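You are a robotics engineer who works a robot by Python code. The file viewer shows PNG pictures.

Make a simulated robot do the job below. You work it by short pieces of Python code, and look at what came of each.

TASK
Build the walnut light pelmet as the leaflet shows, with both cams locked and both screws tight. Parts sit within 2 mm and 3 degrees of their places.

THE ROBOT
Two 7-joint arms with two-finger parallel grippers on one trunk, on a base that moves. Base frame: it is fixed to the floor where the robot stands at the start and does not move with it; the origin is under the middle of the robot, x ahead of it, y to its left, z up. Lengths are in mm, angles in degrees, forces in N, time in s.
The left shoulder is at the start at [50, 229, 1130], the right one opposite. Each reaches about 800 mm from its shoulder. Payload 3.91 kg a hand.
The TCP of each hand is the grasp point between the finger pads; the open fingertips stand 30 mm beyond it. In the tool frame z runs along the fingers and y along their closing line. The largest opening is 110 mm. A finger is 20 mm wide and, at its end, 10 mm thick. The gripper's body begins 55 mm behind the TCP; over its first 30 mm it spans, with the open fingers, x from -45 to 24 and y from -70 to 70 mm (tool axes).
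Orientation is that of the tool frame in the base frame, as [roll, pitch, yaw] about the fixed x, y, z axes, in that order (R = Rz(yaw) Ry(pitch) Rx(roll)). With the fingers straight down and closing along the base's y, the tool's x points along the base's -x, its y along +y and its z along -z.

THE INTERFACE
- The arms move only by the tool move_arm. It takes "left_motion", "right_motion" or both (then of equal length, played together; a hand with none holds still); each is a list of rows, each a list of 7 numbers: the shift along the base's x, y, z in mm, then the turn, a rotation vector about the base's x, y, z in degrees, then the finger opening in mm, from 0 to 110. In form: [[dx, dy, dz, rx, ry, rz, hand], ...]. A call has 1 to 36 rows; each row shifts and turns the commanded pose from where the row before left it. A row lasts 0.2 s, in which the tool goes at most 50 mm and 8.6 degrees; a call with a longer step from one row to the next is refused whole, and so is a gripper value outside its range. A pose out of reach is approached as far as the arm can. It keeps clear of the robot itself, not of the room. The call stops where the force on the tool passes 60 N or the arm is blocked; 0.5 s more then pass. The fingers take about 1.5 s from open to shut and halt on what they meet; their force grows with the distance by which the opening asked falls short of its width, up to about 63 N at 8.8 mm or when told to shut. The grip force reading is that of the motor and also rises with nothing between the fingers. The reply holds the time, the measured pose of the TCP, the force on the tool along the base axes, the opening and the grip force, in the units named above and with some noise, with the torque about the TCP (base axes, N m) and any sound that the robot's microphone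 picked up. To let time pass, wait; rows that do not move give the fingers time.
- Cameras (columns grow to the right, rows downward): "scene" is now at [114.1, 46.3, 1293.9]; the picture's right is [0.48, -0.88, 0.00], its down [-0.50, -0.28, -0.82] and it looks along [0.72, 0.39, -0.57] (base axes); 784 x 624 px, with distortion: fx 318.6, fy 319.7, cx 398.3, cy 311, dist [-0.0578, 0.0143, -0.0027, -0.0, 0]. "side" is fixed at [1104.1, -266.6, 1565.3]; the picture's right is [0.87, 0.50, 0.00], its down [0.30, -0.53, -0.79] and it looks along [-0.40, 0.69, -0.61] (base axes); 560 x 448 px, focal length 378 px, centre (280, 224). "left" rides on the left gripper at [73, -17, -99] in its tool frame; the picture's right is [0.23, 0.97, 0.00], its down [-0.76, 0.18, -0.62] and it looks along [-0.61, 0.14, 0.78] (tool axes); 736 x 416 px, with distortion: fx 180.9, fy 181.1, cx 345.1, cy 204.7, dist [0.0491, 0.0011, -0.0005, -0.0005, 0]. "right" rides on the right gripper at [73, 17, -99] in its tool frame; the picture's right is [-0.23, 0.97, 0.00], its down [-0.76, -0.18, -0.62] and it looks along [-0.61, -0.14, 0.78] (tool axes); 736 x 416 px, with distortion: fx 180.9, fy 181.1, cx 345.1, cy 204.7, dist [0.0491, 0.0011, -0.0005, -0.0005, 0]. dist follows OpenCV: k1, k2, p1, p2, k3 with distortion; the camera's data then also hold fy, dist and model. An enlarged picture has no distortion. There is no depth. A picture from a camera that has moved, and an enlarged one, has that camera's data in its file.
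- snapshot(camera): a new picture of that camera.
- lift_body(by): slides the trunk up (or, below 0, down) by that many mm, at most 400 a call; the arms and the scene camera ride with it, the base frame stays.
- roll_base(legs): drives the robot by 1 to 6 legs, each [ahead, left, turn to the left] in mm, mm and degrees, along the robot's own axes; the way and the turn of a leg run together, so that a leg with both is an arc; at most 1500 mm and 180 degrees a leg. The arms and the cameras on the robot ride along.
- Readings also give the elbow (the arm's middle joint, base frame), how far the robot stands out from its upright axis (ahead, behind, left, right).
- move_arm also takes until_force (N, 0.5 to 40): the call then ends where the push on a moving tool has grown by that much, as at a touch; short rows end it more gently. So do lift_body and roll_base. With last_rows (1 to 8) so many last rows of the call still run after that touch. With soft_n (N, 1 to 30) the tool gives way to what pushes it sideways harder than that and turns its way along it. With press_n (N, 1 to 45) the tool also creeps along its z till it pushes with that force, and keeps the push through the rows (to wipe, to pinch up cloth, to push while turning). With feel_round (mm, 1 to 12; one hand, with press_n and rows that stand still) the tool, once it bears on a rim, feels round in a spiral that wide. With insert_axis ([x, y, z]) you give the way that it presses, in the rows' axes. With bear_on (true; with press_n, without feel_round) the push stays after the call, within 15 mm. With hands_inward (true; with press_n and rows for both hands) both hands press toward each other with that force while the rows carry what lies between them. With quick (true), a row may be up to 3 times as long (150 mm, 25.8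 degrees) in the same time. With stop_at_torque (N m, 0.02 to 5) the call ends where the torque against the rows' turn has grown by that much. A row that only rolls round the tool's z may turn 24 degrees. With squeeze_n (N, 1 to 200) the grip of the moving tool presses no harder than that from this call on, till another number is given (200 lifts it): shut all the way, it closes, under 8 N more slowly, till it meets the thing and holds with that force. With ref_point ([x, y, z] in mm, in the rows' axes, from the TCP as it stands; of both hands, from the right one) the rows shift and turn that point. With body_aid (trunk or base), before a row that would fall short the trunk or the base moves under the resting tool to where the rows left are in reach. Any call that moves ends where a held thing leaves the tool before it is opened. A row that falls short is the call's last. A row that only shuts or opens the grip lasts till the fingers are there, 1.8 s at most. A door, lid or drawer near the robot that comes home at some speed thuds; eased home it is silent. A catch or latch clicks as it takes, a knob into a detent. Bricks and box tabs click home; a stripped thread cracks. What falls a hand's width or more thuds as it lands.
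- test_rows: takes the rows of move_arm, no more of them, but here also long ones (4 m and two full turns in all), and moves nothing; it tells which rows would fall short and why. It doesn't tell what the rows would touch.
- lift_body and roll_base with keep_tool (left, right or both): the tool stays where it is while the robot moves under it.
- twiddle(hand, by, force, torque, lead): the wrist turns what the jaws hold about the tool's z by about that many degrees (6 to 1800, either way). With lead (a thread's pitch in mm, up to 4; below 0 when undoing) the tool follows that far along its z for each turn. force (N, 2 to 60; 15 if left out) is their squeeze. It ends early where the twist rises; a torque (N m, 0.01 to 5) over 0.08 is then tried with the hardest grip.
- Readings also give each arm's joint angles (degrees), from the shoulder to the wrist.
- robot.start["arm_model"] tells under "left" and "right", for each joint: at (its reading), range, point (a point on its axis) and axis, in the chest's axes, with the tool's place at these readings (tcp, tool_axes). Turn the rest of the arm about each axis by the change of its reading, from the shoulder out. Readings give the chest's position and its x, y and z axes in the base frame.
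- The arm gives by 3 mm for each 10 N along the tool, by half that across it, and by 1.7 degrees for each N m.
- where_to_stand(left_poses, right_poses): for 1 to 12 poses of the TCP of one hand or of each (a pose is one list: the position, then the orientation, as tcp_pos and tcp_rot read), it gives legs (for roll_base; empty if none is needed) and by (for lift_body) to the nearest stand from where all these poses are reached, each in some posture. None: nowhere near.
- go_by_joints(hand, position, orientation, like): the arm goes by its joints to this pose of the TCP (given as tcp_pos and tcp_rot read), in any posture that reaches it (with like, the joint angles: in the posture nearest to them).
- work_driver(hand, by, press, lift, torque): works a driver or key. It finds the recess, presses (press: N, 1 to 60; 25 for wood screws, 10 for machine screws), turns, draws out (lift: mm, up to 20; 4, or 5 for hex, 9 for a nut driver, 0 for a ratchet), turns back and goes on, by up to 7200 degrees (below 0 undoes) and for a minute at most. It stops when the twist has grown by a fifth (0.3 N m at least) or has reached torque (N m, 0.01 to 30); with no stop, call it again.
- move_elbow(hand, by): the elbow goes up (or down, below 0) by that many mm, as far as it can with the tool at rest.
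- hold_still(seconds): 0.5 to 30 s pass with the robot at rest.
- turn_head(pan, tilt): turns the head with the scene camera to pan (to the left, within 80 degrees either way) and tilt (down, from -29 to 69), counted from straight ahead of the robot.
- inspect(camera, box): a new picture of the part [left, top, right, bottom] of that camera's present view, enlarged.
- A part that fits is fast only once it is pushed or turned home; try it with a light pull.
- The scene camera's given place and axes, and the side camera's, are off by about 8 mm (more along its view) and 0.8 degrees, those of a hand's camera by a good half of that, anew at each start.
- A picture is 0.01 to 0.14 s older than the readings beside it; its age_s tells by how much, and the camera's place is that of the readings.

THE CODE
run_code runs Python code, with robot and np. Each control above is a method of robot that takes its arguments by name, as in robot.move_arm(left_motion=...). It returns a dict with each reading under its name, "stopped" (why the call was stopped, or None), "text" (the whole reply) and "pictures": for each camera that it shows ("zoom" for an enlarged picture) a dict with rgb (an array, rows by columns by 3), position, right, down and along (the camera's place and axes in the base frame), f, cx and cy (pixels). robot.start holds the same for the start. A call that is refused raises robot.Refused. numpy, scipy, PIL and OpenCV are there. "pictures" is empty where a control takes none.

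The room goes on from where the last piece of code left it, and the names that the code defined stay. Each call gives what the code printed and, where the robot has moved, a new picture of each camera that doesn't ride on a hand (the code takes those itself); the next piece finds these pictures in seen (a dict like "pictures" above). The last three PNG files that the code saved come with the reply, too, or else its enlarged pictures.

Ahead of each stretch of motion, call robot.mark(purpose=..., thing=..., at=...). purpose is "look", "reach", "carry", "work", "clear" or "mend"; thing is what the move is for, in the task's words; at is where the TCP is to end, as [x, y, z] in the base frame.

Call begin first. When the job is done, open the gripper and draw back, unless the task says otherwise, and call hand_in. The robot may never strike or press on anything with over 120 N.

Request:
begin()

```text
The code runs in /workdir/runs/start0.
t: 0.0
left_tcp_pos: [397.7, 409.8, 1095.2]
left_tcp_rot: [179.9, 0.0, -179.8]
left_ft_force: [-0.2, 0.8, -0.3]
left_wrist_torque: [0.01, 0.0, 0.03]
left_opening: 110.0
left_finger_force: 0.1
left_joint angles: [-17.2, 117.4, 25.9, 100.3, 116.8, -91.4, 20.9]
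left_elbow: [111.9, 502.2, 1268.5]
right_tcp_pos: [450.4, 6.6, 1107.5]
right_tcp_rot: [-180.0, 0.0, -180.0]
right_ft_force: [-0.1, 0.2, 0.6]
right_wrist_torque: [-0.03, 0.01, -0.01]
right_opening: 110.2
right_finger_force: 0.0
right_joint angles: [103.8, 9.7, -77.4, 79.9, -78.7, 106.8, -106.7]
right_elbow: [348.5, -261.7, 1206.7]
trunk travel left (down, up): [-350.0, 153.0]
robot x, y, heading: [1.2, 0.9, 0.1]
stands out: [495.0, 295.0, 570.0, 326.0]
chest position: [-0.9, -0.0, 1130.2]
chest axes: [[1.0, 0.0, 0.0], [0.0, 1.0, 0.0], [0.0, 0.0, 1.0]]
head pan, tilt: [28.6, 35.1]
at 0 s; pictures: scene, side
```

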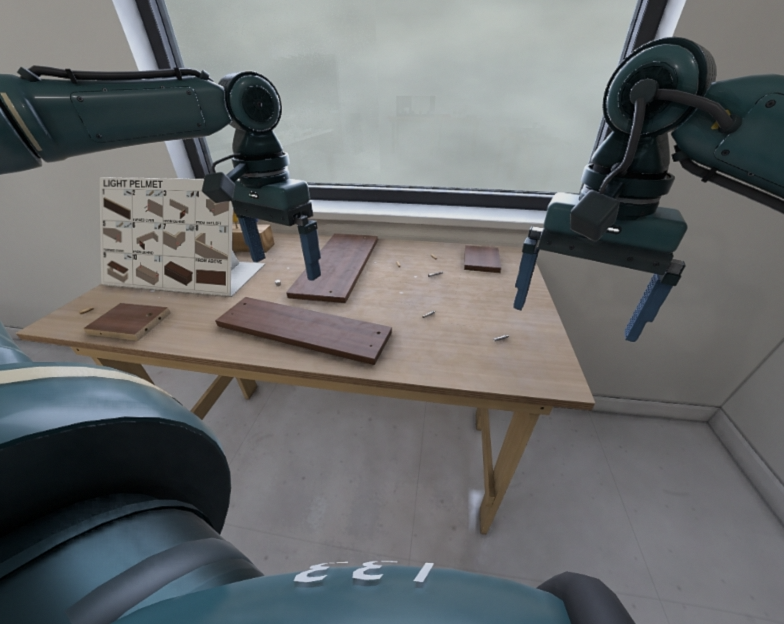

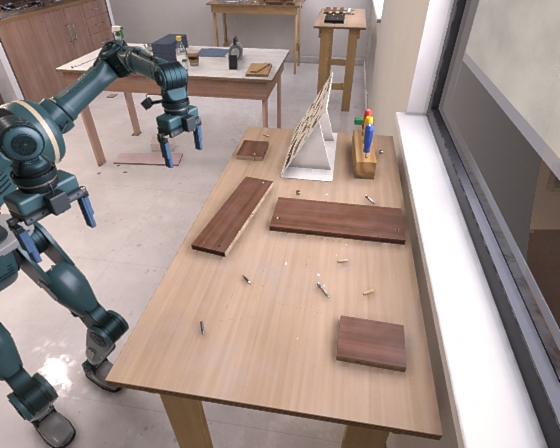

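```python
print(robot.start.keys())
print(robot.start['arm_model'])
for k,v in robot.start['pictures'].items():
    print(k,{a:b for a,b in v.items() if a!='rgb'})
r=robot.inspect(camera='scene',box=[90,170,240,300])
print(r['text'])
print({a:b for a,b in r['pictures']['zoom'].items() if a!='rgb'}, r['pictures']['zoom']['rgb'].shape)
```

```text
dict_keys(['stopped', 'text', 't', 'left_tcp_pos', 'left_tcp_rot', 'left_ft_force', 'left_wrist_torque', 'left_opening', 'left_finger_force', 'left_joint angles', 'left_elbow', 'right_tcp_pos', 'right_tcp_rot', 'right_ft_force', 'right_wrist_torque', 'right_opening', 'right_finger_force', 'right_joint angles', 'right_elbow', 'trunk travel left (down, up)', 'robot x, y, heading', 'stands out', 'chest position', 'chest axes', 'head pan, tilt', 'pictures', 'arm_model'])
{'left': {'at': [-17.15, 117.38, 25.86, 100.29, 116.8, -91.39, 20.92], 'range': [[-66.0, 170.0], [-23.0, 147.0], [-147.0, 147.0], [2.0, 144.0], [-164.0, 164.0], [-115.0, 115.0], [-172.0, 172.0]], 'point': [[50.0, 164.6, 0.0], [50.0, 229.0, 0.0], [62.6, 311.6, 40.9], [111.5, 500.3, 138.3], [207.4, 482.9, 149.7], [397.9, 410.2, 154.7], [398.0, 410.3, 99.7]], 'axis': [[0.0, -1.0, 0.0], [0.9555, 0.0, -0.2949], [-0.1356, -0.888, -0.4394], [0.1811, 0.4138, -0.8922], [-0.9342, 0.3559, -0.0245], [-0.356, -0.9345, -0.0003], [-0.0004, -0.0002, 1.0]], 'slides': [False, False, False, False, False, False, False], 'tcp': [398.0, 410.3, -35.3], 'tool_axes': [[-1.0, -0.0011, -0.0004], [-0.0011, 1.0, 0.0002], [0.0004, 0.0002, -1.0]]}, 'right': {'at': [103.77, 9.74, -77.42, 79.86, -78.74, 106.76, -106.69], 'range': [[-66.0, 170.0], [-23.0, 147.0], [-147.0, 147.0], [2.0, 144.0], [-164.0, 164.0], [-115.0, 115.0], [-172.0, 172.0]], 'point': [[50.0, -164.6, 0.0], [50.0, -229.0, 0.0], [139.0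, -244.7, 21.8], [348.9, -262.2, 77.7], [393.8, -180.9, 109.2], [450.0, 6.2, 167.9], [450.0, 6.2, 112.9]], 'axis': [[0.0, -1.0, 0.0], [0.2381, 0.0, -0.9713], [0.9572, -0.1692, 0.2346], [-0.2681, -0.2146, 0.9392], [0.2753, 0.9171, 0.2882], [-0.9578, 0.2875, 0.0001], [-0.0002, -0.0002, -1.0]], 'slides': [False, False, False, False, False, False, False], 'tcp': [449.9, 6.2, -22.1], 'tool_axes': [[-1.0, 0.0002, 0.0002], [0.0002, 1.0, -0.0002], [-0.0002, -0.0002, -1.0]]}}
scene {'position': array([ 114.1,   46.3, 1293.9]), 'right': array([ 0.4793, -0.8777,  0.    ]), 'down': array([-0.5046, -0.2756, -0.8182]), 'along': array([ 0.7181,  0.3921, -0.575 ]), 'f': 318.6, 'cx': 398.3, 'cy': 311.0, 'fy': 319.7, 'dist': array([-0.0578,  0.0143, -0.0027, -0.    ,  0.    ]), 'model': 'radial', 'age_s': 0.108}
right {'position': array([ 375.2,   22.8, 1206.8]), 'right': array([ 2.276e-01,  9.738e-01, -3.000e-04]), 'down': array([ 0.7627, -0.1781,  0.6219]), 'along': array([ 0.6054, -0.1418, -0.7832]), 'f': 180.9, 'cx': 345.1, 'cy': 204.7, 'fy': 181.1, 'dist': array([ 0.0491,  0.0011, -0.0005, -0.0005,  0.    ]), 'model': 'radial', 'age_s': 0.098}
left {'position': array([ 324.9,  394.9, 1194.5]), 'right': array([-2.288e-01,  9.735e-01, -5.000e-04]), 'down': array([0.7615, 0.1793, 0.6229]), 'along': array([ 0.6066,  0.1421, -0.7823]), 'f': 180.9, 'cx': 345.1, 'cy': 204.7, 'fy': 181.1, 'dist': array([ 0.0491,  0.0011, -0.0005, -0.0005,  0.    ]), 'model': 'radial', 'age_s': 0.113}
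side {'position': array([1104.1, -266.6, 1565.3]), 'right': array([0.8653, 0.5012, 0.    ]), 'down': array([ 0.3045, -0.5257, -0.7943]), 'along': array([-0.3981,  0.6873, -0.6075]), 'f': 377.6, 'cx': 280.0, 'cy': 224.0, 'age_s': 0.095}
4.64 times; it has an f, cx and cy of its own
{'position': array([ 114.1,   46.3, 1293.9]), 'right': array([ 0.4793, -0.8777,  0.    ]), 'down': array([-0.5046, -0.2756, -0.8182]), 'along': array([ 0.7181,  0.3921, -0.575 ]), 'f': 1477.3, 'cx': 1514.1, 'cy': 678.5, 'age_s': 0.108} (630, 784, 3)
at 0 s; pictures: 002_zoom.png
```

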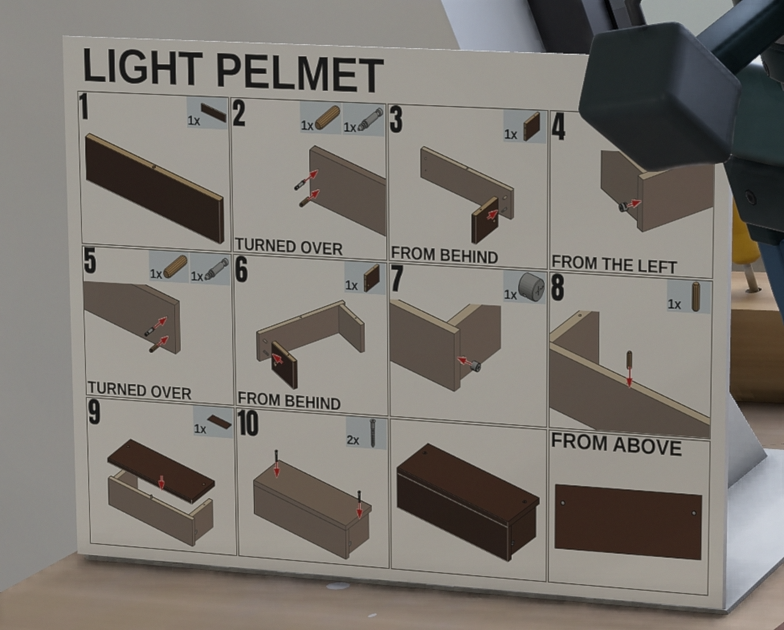

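```python
from PIL import Image
import cv2, os
def save(rgb,name,scale=1):
    im=Image.fromarray(np.asarray(rgb).astype(np.uint8))
    if scale!=1: im=im.resize((int(im.width*scale),int(im.height*scale)),Image.LANCZOS)
    im.save(name)
def zoom(cam,box):
    return robot.inspect(camera=cam,box=[float(b) for b in box])['pictures']['zoom']
def meta(p): return {a:b for a,b in p.items() if a!='rgb'}
z1=zoom('scene',[98,185,168,245]); print(meta(z1))
z2=zoom('scene',[160,185,235,245])
z3=zoom('scene',[98,240,180,295])
save(z1['rgb'],'a.png');save(z2['rgb'],'b.png');save(z3['rgb'],'c.png')
```

```text
{'position': array([ 114.1,   46.3, 1293.9]), 'right': array([ 0.4793, -0.8777,  0.    ]), 'down': array([-0.5046, -0.2756, -0.8182]), 'along': array([ 0.7181,  0.3921, -0.575 ]), 'f': 3167.9, 'cx': 3133.6, 'cy': 1297.5, 'age_s': 0.108}
at 0 s; pictures: a.png, b.png, c.png
```

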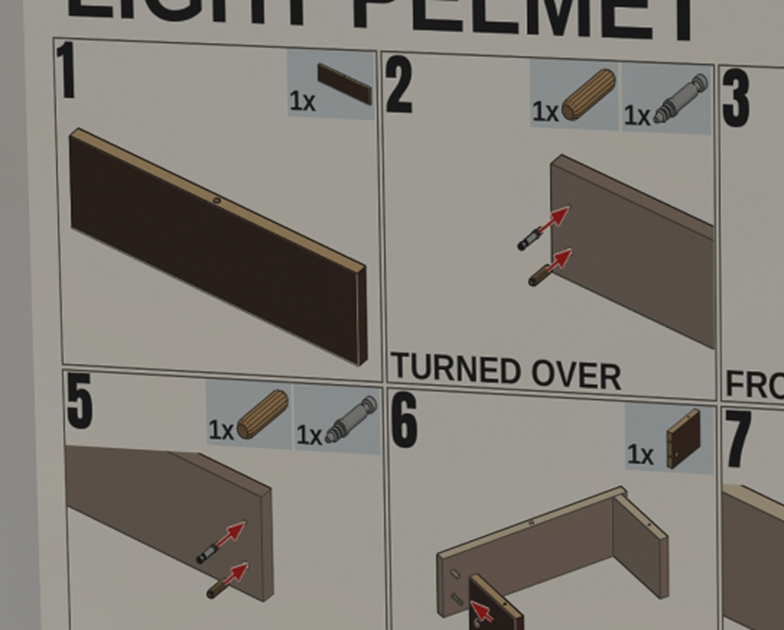

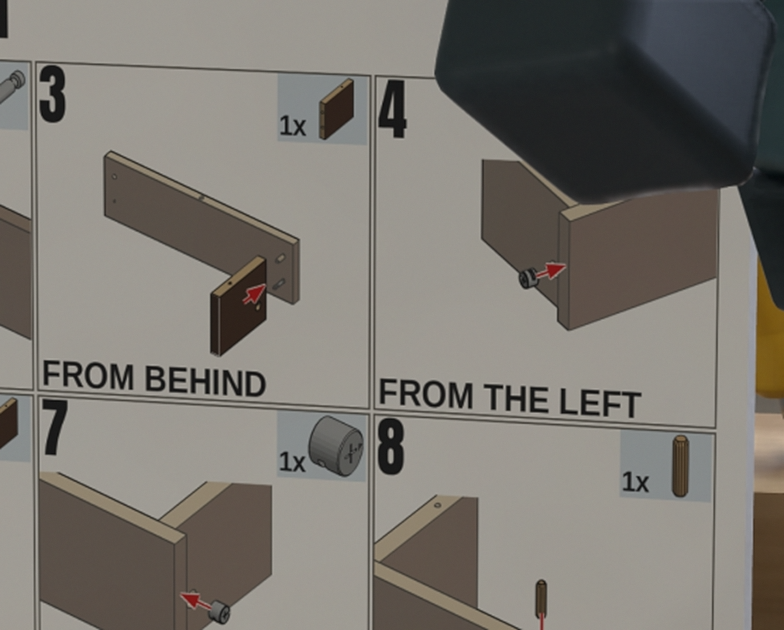

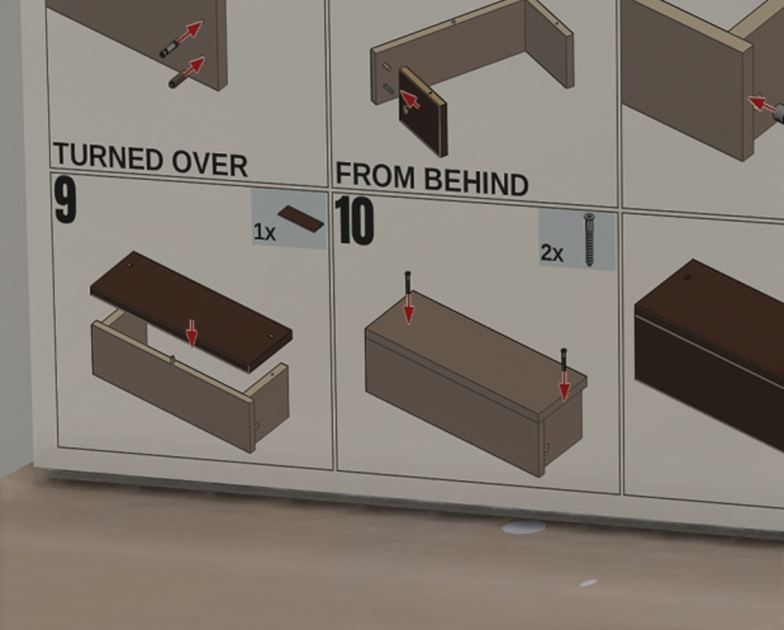

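```python
save(robot.start['pictures']['left']['rgb'],'a.png',1.5);save(robot.start['pictures']['right']['rgb'],'b.png',1.5)
save(robot.start['pictures']['side']['rgb'],'c.png',2)
```

```text
at 0 s; pictures: a.png, b.png, c.png
```

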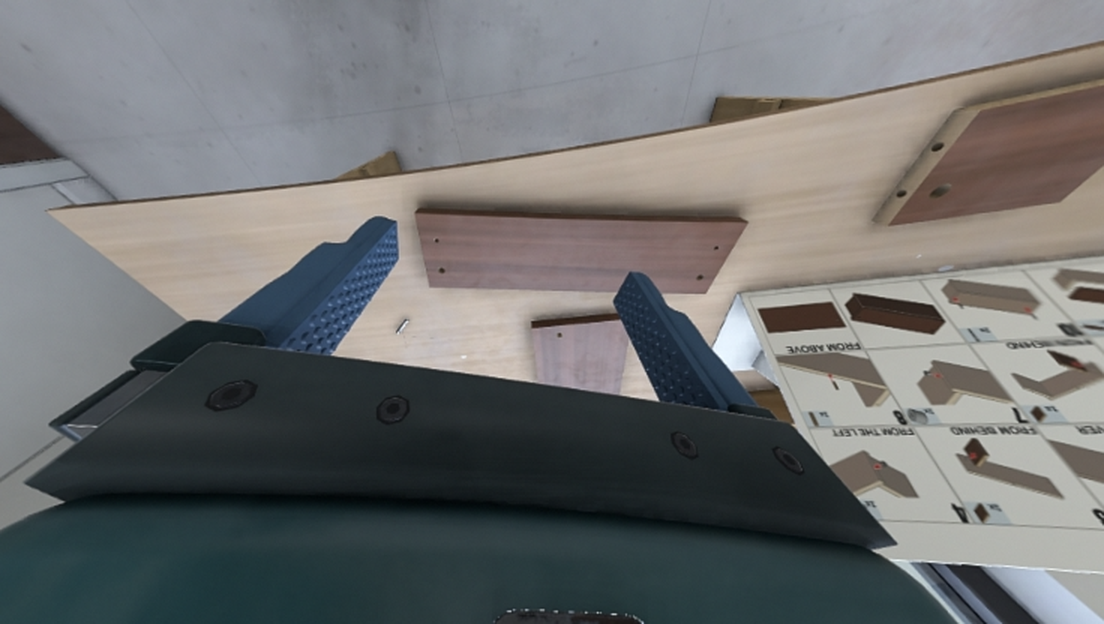

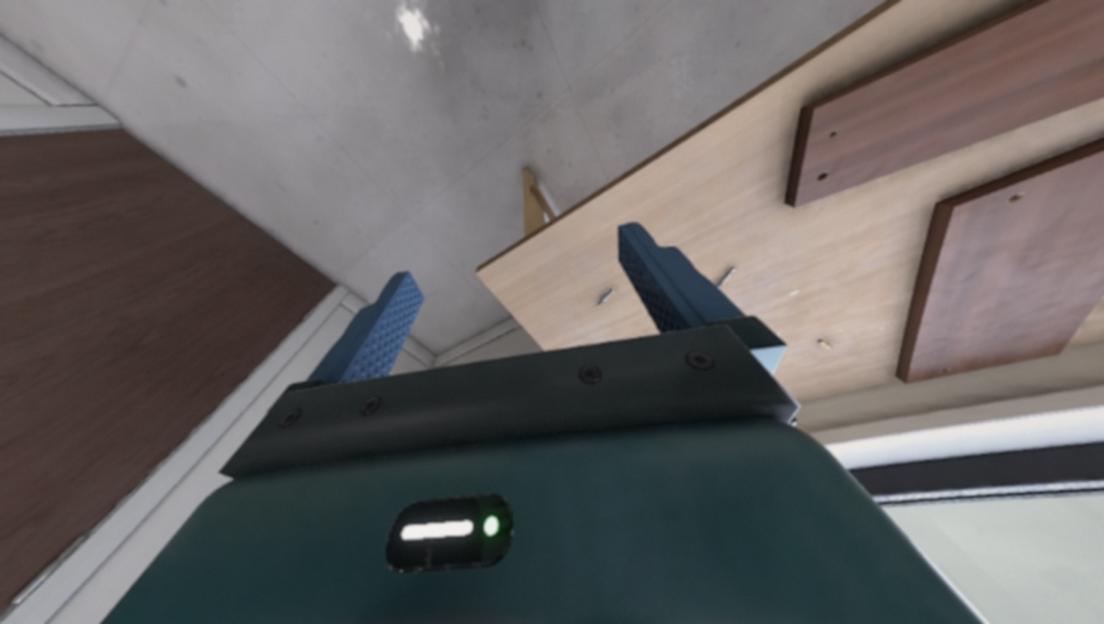

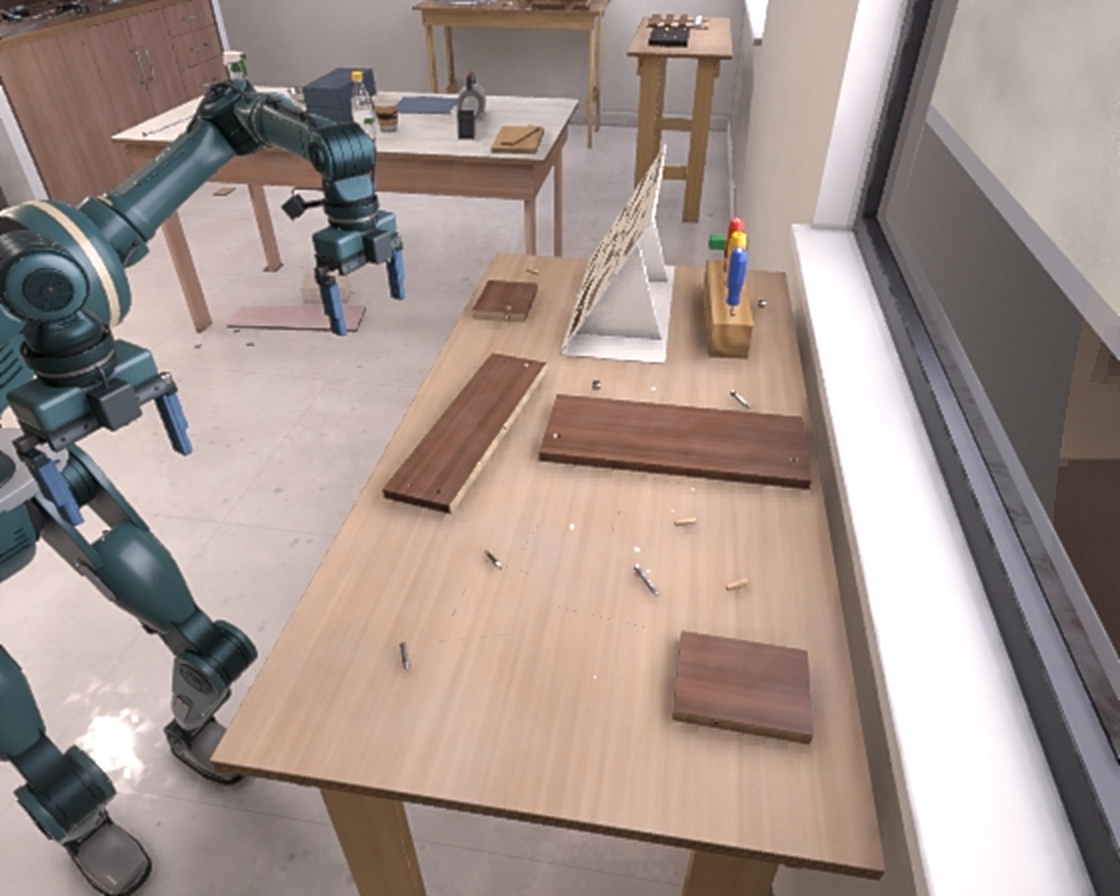

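```python
S={}
S['far']=zoom('side',[320,95,410,190]); save(S['far']['rgb'],'a.png')
S['farl']=zoom('side',[225,120,315,205]); save(S['farl']['rgb'],'b.png')
S['mid']=zoom('side',[265,180,415,300]); save(S['mid']['rgb'],'c.png')
for k in S: print(k,meta(S[k]),S[k]['rgb'].shape)
```

```text
far {'position': array([1104.1, -266.6, 1565.3]), 'right': array([0.8653, 0.5012, 0.    ]), 'down': array([ 0.3045, -0.5257, -0.7943]), 'along': array([-0.3981,  0.6873, -0.6075]), 'f': 1780.5, 'cx': -120.8, 'cy': 608.3, 'age_s': 0.095} (448, 560, 3)
farl {'position': array([1104.1, -266.6, 1565.3]), 'right': array([0.8653, 0.5012, 0.    ]), 'down': array([ 0.3045, -0.5257, -0.7943]), 'along': array([-0.3981,  0.6873, -0.6075]), 'f': 1989.9, 'cx': 332.7, 'cy': 548.1, 'age_s': 0.095} (448, 560, 3)
mid {'position': array([1104.1, -266.6, 1565.3]), 'right': array([0.8653, 0.5012, 0.    ]), 'down': array([ 0.3045, -0.5257, -0.7943]), 'along': array([-0.3981,  0.6873, -0.6075]), 'f': 1409.5, 'cx': 56.0, 'cy': 164.3, 'age_s': 0.095} (448, 560, 3)
at 0 s; pictures: a.png, b.png, c.png
```

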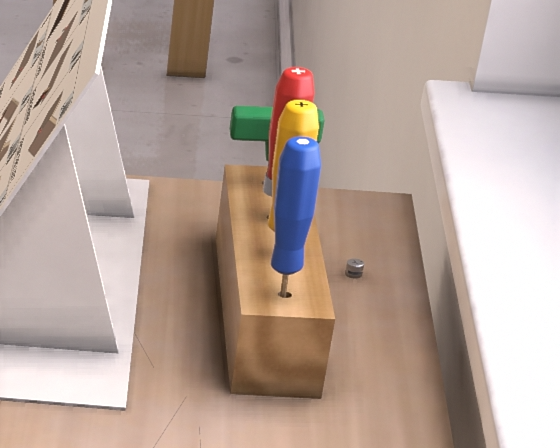

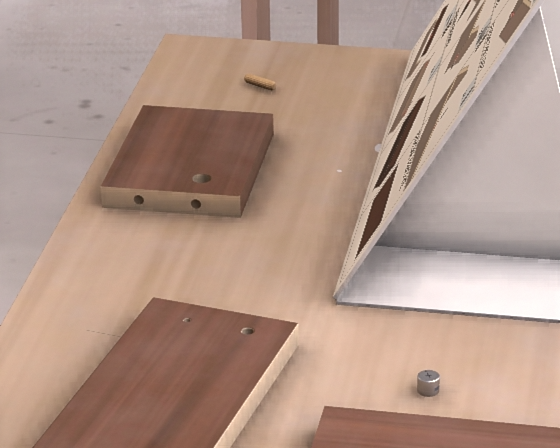

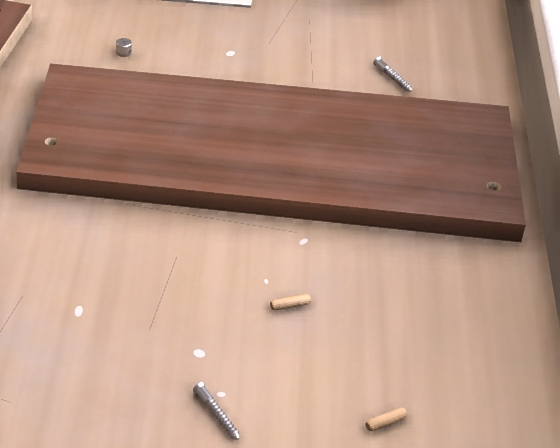

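```python
S['hw1']=zoom('side',[300,245,393,320]); save(S['hw1']['rgb'],'a.png')
S['hw2']=zoom('side',[180,262,273,337]); save(S['hw2']['rgb'],'b.png')
S['front']=zoom('side',[180,170,290,262]); save(S['front']['rgb'],'c.png')
for k in S: print(k,meta(S[k]),S[k]['rgb'].shape)
```

```text
far {'position': array([1104.1, -266.6, 1565.3]), 'right': array([0.8653, 0.5012, 0.    ]), 'down': array([ 0.3045, -0.5257, -0.7943]), 'along': array([-0.3981,  0.6873, -0.6075]), 'f': 1780.5, 'cx': -120.8, 'cy': 608.3, 'age_s': 0.095} (448, 560, 3)
farl {'position': array([1104.1, -266.6, 1565.3]), 'right': array([0.8653, 0.5012, 0.    ]), 'down': array([ 0.3045, -0.5257, -0.7943]), 'along': array([-0.3981,  0.6873, -0.6075]), 'f': 1989.9, 'cx': 332.7, 'cy': 548.1, 'age_s': 0.095} (448, 560, 3)
mid {'position': array([1104.1, -266.6, 1565.3]), 'right': array([0.8653, 0.5012, 0.    ]), 'down': array([ 0.3045, -0.5257, -0.7943]), 'along': array([-0.3981,  0.6873, -0.6075]), 'f': 1409.5, 'cx': 56.0, 'cy': 164.3, 'age_s': 0.095} (448, 560, 3)
hw1 {'position': array([1104.1, -266.6, 1565.3]), 'right': array([0.8653, 0.5012, 0.    ]), 'down': array([ 0.3045, -0.5257, -0.7943]), 'along': array([-0.3981,  0.6873, -0.6075]), 'f': 2255.3, 'cx': -117.2, 'cy': -125.4, 'age_s': 0.095} (448, 560, 3)
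hw2 {'position': array([1104.1, -266.6, 1565.3]), 'right': array([0.8653, 0.5012, 0.    ]), 'down': array([ 0.3045, -0.5257, -0.7943]), 'along': array([-0.3981,  0.6873, -0.6075]), 'f': 2255.3, 'cx': 599.6, 'cy': -227.0, 'age_s': 0.095} (448, 560, 3)
front {'position': array([1104.1, -266.6, 1565.3]), 'right': array([0.8653, 0.5012, 0.    ]), 'down': array([ 0.3045, -0.5257, -0.7943]), 'along': array([-0.3981,  0.6873, -0.6075]), 'f': 1838.5, 'cx': 499.1, 'cy': 263.0, 'age_s': 0.095} (448, 560, 3)
at 0 s; pictures: a.png, b.png, c.png
```

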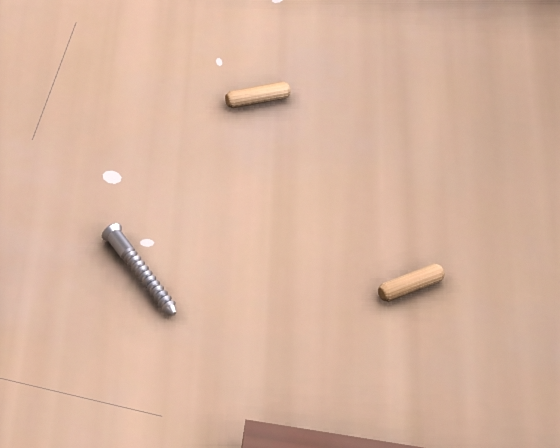

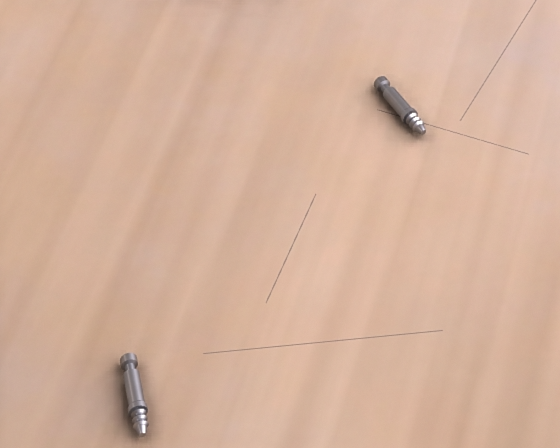

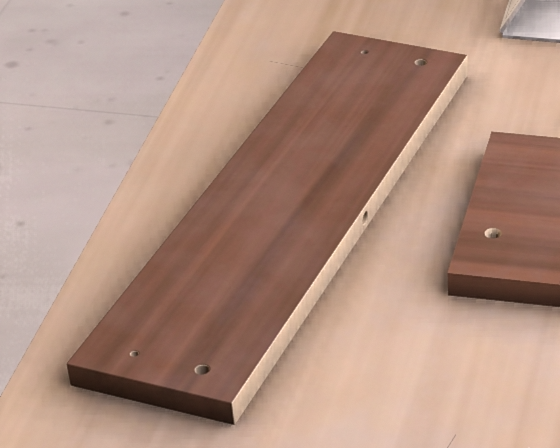

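```python
from scipy.spatial.transform import Rotation as Rot
from scipy.optimize import least_squares
np.set_printoptions(precision=2,suppress=True,linewidth=160)
def Rcam(p):
    M=np.array([p['right'],p['down'],p['along']],float).T
    U,_,Vt=np.linalg.svd(M); return U@Vt
def ray(p,u,v):
    fy=p.get('fy',p['f'])
    if 'dist' in p and p['dist'] is not None:
        K=np.array([[p['f'],0,p['cx']],[0,fy,p['cy']],[0,0,1.]])
        x,y=cv2.undistortPointsIter(np.array([[[u,v]]],float),K,np.array(p['dist'],float),None,None,(3,100,1e-9))[0,0]
    else: x,y=(u-p['cx'])/p['f'],(v-p['cy'])/fy
    d=Rcam(p)@np.array([x,y,1.]); return np.array(p['position'],float),d/np.linalg.norm(d)
def proj(p,X):
    X=np.asarray(X,float); c=(X-np.array(p['position']))@Rcam(p)
    x=c[...,0]/c[...,2]; y=c[...,1]/c[...,2]
    if 'dist' in p and p['dist'] is not None:
        k1,k2,p1,p2,k3=p['dist']; r2=x*x+y*y; k=1+k1*r2+k2*r2*r2+k3*r2**3
        x,y=x*k+2*p1*x*y+p2*(r2+2*x*x), y*k+p1*(r2+2*y*y)+2*p2*x*y
    return np.stack([p['f']*x+p['cx'],p.get('fy',p['f'])*y+p['cy']],-1)
def onz(p,u,v,z):
    o,d=ray(p,u,v); return o+d*(z-o[2])/d[2]
def tri(obs):
    A=np.zeros((3,3));b=np.zeros(3);rs=[]
    for p,u,v in obs:
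        o,d=ray(p,u,v);M=np.eye(3)-np.outer(d,d);A+=M;b+=M@o;rs.append((M,o))
    X=np.linalg.solve(A,b); return X,[round(float(np.linalg.norm(M@(X-o))),2) for M,o in rs]
C={}
C['front']=zoom('scene',[205,255,405,375]); save(C['front']['rgb'],'a.png')
C['hw']=zoom('scene',[385,235,525,350]); save(C['hw']['rgb'],'b.png')
C['left']=zoom('scene',[60,270,190,360]); save(C['left']['rgb'],'c.png')
```

```text
at 0 s; pictures: a.png, b.png, c.png
```

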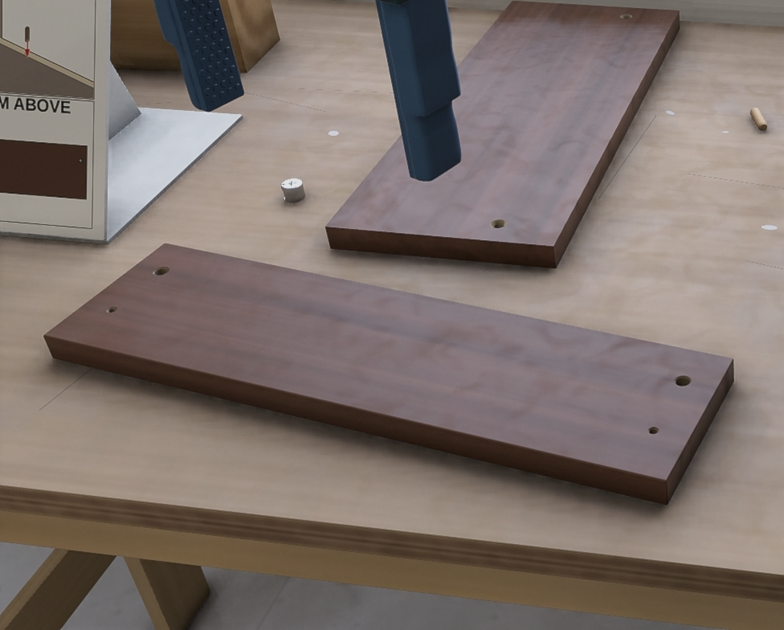

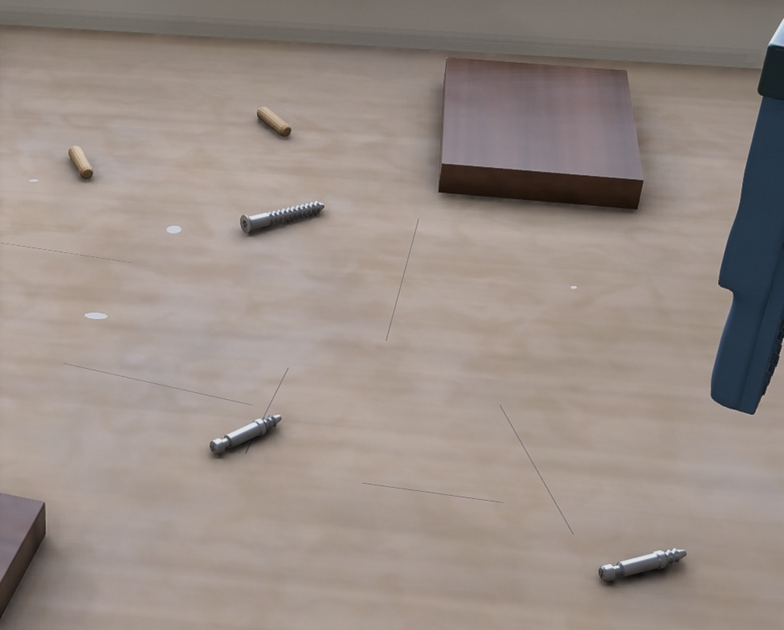

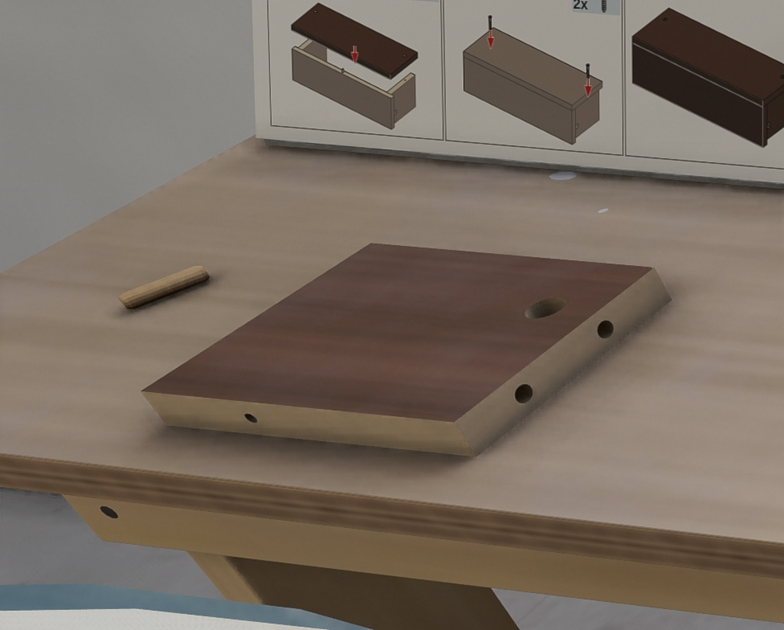

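```python
pts={'A':((44,336),(333,32)),'B':((164,244),(467,55)),'C':((734,360),(232,402)),'D':((667,481),(68,364)),
'Ll':((161,271),(420,62)),'Ls':((111,310),(364,52)),'Rl':((683,381),(202,370)),'Rs':((653,430),(134,353)),
'Dbot':((667,503),(71,386))}
P0={}
for k,(a,b) in pts.items():
    X,e=tri([(C['front'],*a),(S['front'],*b)]);P0[k]=X;print(k,X,e)
for a,b in ['AB','BC','CD','DA',('Ll','Ls'),('Rl','Rs'),('Ll','Rl')]: print(a,b,np.linalg.norm(P0[a]-P0[b]))
pts={'tA':((326,227),(50,64)),'tB':((554,246),(17,172)),'tC':((679,11),(525,225)),'tD':((512,2),(509,106)),'th1':((497,224),(51,142)),'th2':((626,17),(493,186)),'cam1':((292,184),(124,42))}
for k,(a,b) in pts.items():
    X,e=tri([(C['front'],*a),(S['mid'],*b)]);P0[k]=X;print(k,X,e)
for a,b in [('tA','tB'),('tB','tC'),('tC','tD'),('tD','tA'),('th1','th2')]: print(a,b,np.linalg.norm(P0[a]-P0[b]))
pts={'s1':((141,392),(143,106)),'s2':((371,243),(273,114)),'s3':((654,268),(241,196)),'s4':((454,422),(100,187)),'scam':((544,308),(201,178)),'sb':((605,329),(196,204)),'sd':((523,394),(138,200)),'dw3':((164,286),(260,82))}
for k,(a,b) in pts.items():
    X,e=tri([(C['left'],*a),(S['farl'],*b)]);P0[k]=X;print(k,X,e)
for a,b in [('s1','s2'),('s2','s3'),('s3','s4'),('s4','s1'),('sb','sd')]: print(a,b,np.linalg.norm(P0[a]-P0[b]))
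S['side2']=zoom('side',[325,305,418,380]); save(S['side2']['rgb'],'a.png',1.5)
z=zoom('scene',[420,262,450,286]); save(z['rgb'],'b.png')
z=zoom('side',[350,100,390,135]); save(z['rgb'],'c.png')
```

```text
A [411.37 683.04 875.78] [7.0, 7.0]
B [512.79 704.7  875.38] [7.1, 7.1]
C [585.67 323.45 871.58] [5.51, 5.51]
D [483.69 303.47 871.74] [4.71, 4.71]
Ll [489.36 678.52 876.41] [6.88, 6.88]
Ls [446.83 670.47 876.11] [6.87, 6.87]
Rl [554.53 337.48 872.27] [4.71, 4.71]
Rs [511.54 329.39 872.92] [4.58, 4.58]
Dbot [483.5  303.52 855.76] [3.87, 3.87]
A B 103.71300051709584
B C 388.17201492509685
C D 103.92312862523382
D A 386.4177671195375
Ll Ls 43.28872579939849
Rl Rs 43.74166693698419
Ll Rl 347.23301232855135
tA [577.87 627.61 875.2 ] [6.56, 6.56]
tB [631.78 482.55 873.81] [5.87, 5.87]
tC [1000.76  615.54  876.94] [5.95, 5.95]
tD [946.98 762.58 877.3 ] [6.94, 6.94]
th1 [635.15 531.1  873.99] [5.56, 5.56]
th2 [966.26 649.85 877.11] [6.17, 6.17]
cam1 [614.55 698.12 870.38] [7.04, 7.04]
tA tB 154.75465031180568
tB tC 392.2309223691647
tC tD 156.56792458588635
tD tA 393.02584190775485
th1 th2 351.77567848569964
s1 [241.52 920.51 878.78] [8.71, 8.71]
s2 [338.6  959.03 879.16] [8.67, 8.67]
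s3 [387.58 833.29 877.39] [8.22, 8.22]
s4 [290.05 793.07 878.07] [7.7, 7.7]
scam [347.74 841.07 878.58] [8.04, 8.04]
sb [356.6  819.9  869.29] [7.81, 7.81]
sd [316.15 803.48 869.43] [7.8, 7.8]
dw3 [ 284.5  1026.78  867.03] [8.99, 8.99]
s1 s2 104.44300081494421
s2 s3 134.96219796589853
s3 s4 105.49874718734965
s4 s1 136.3793375714469
sb sd 43.65553091629485
at 0 s; pictures: a.png, b.png, c.png
```

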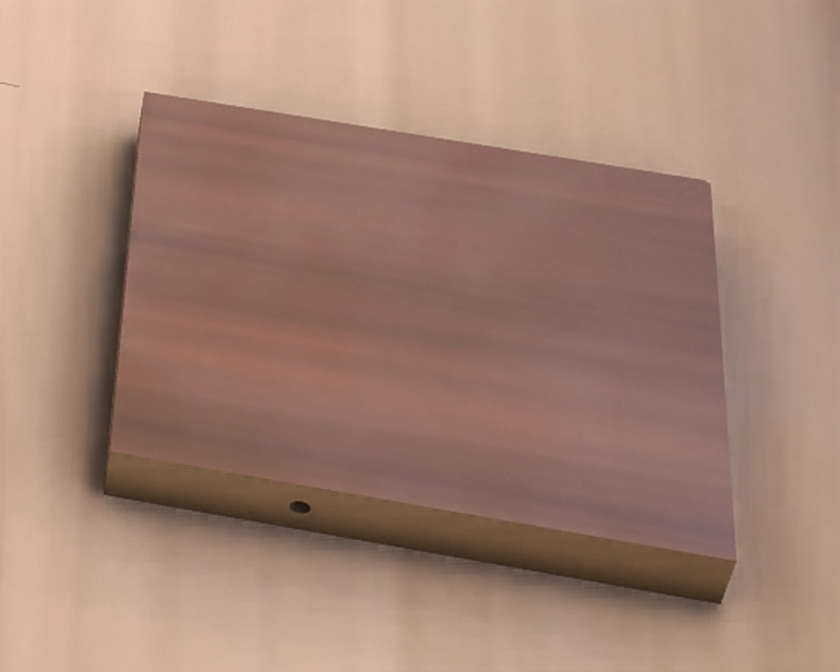

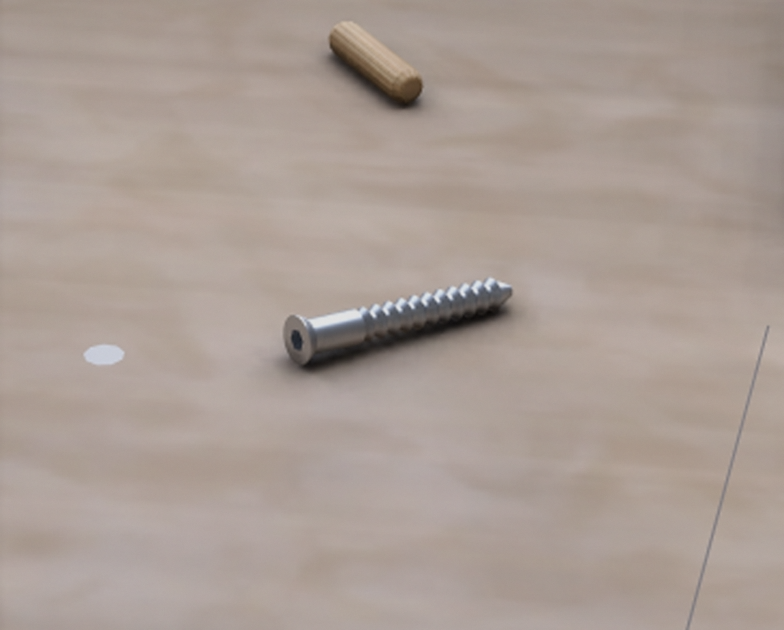

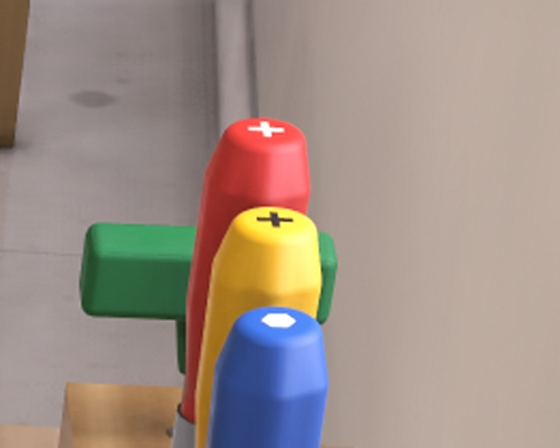

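```python
import time
sc=robot.start['pictures']['scene']; sd=robot.start['pictures']['side']
for k,(a,b) in {'TfrontR':((594,404),(108,381)),'TfrontL':((17,337),(248,127))}.items():
    print(k,tri([(sc,*a),(sd,*b)]))
print(onz(sd,441,436,857),onz(sd,392,136,857))
L={}
L['front']=zoom('left',[265,115,510,235]); save(L['front']['rgb'],'a.png',1.5)
L['s1']=zoom('left',[570,40,736,160]); save(L['s1']['rgb'],'b.png',1.5)
L['rf']=zoom('right',[500,20,700,200]); save(L['rf']['rgb'],'c.png',1.5)
for k in L: print(k,meta(L[k]),L[k]['rgb'].shape)
```

```text
TfrontR (array([591.39, -84.69, 844.21]), [3.09, 3.09])
TfrontL (array([ 157.22, 1073.41,  857.52]), [12.98, 12.98])
[1199.44  140.76  857.  ] [ 747.92 1340.63  857.  ]
front {'position': array([ 324.9,  394.9, 1194.5]), 'right': array([-0.23,  0.97, -0.  ]), 'down': array([0.76, 0.18, 0.62]), 'along': array([ 0.61,  0.14, -0.78]), 'f': 559.4, 'cx': 244.8, 'cy': 297.7, 'age_s': 0.113} (416, 736, 3)
s1 {'position': array([ 324.9,  394.9, 1194.5]), 'right': array([-0.23,  0.97, -0.  ]), 'down': array([0.76, 0.18, 0.62]), 'along': array([ 0.61,  0.14, -0.78]), 'f': 673.4, 'cx': -582.9, 'cy': 556.1, 'age_s': 0.113} (416, 736, 3)
rf {'position': array([ 375.2,   22.8, 1206.8]), 'right': array([ 0.23,  0.97, -0.  ]), 'down': array([ 0.76, -0.18,  0.62]), 'along': array([ 0.61, -0.14, -0.78]), 'f': 450.1, 'cx': -145.5, 'cy': 425.5, 'age_s': 0.098} (416, 736, 3)
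at 0 s; pictures: a.png, b.png, c.png
```

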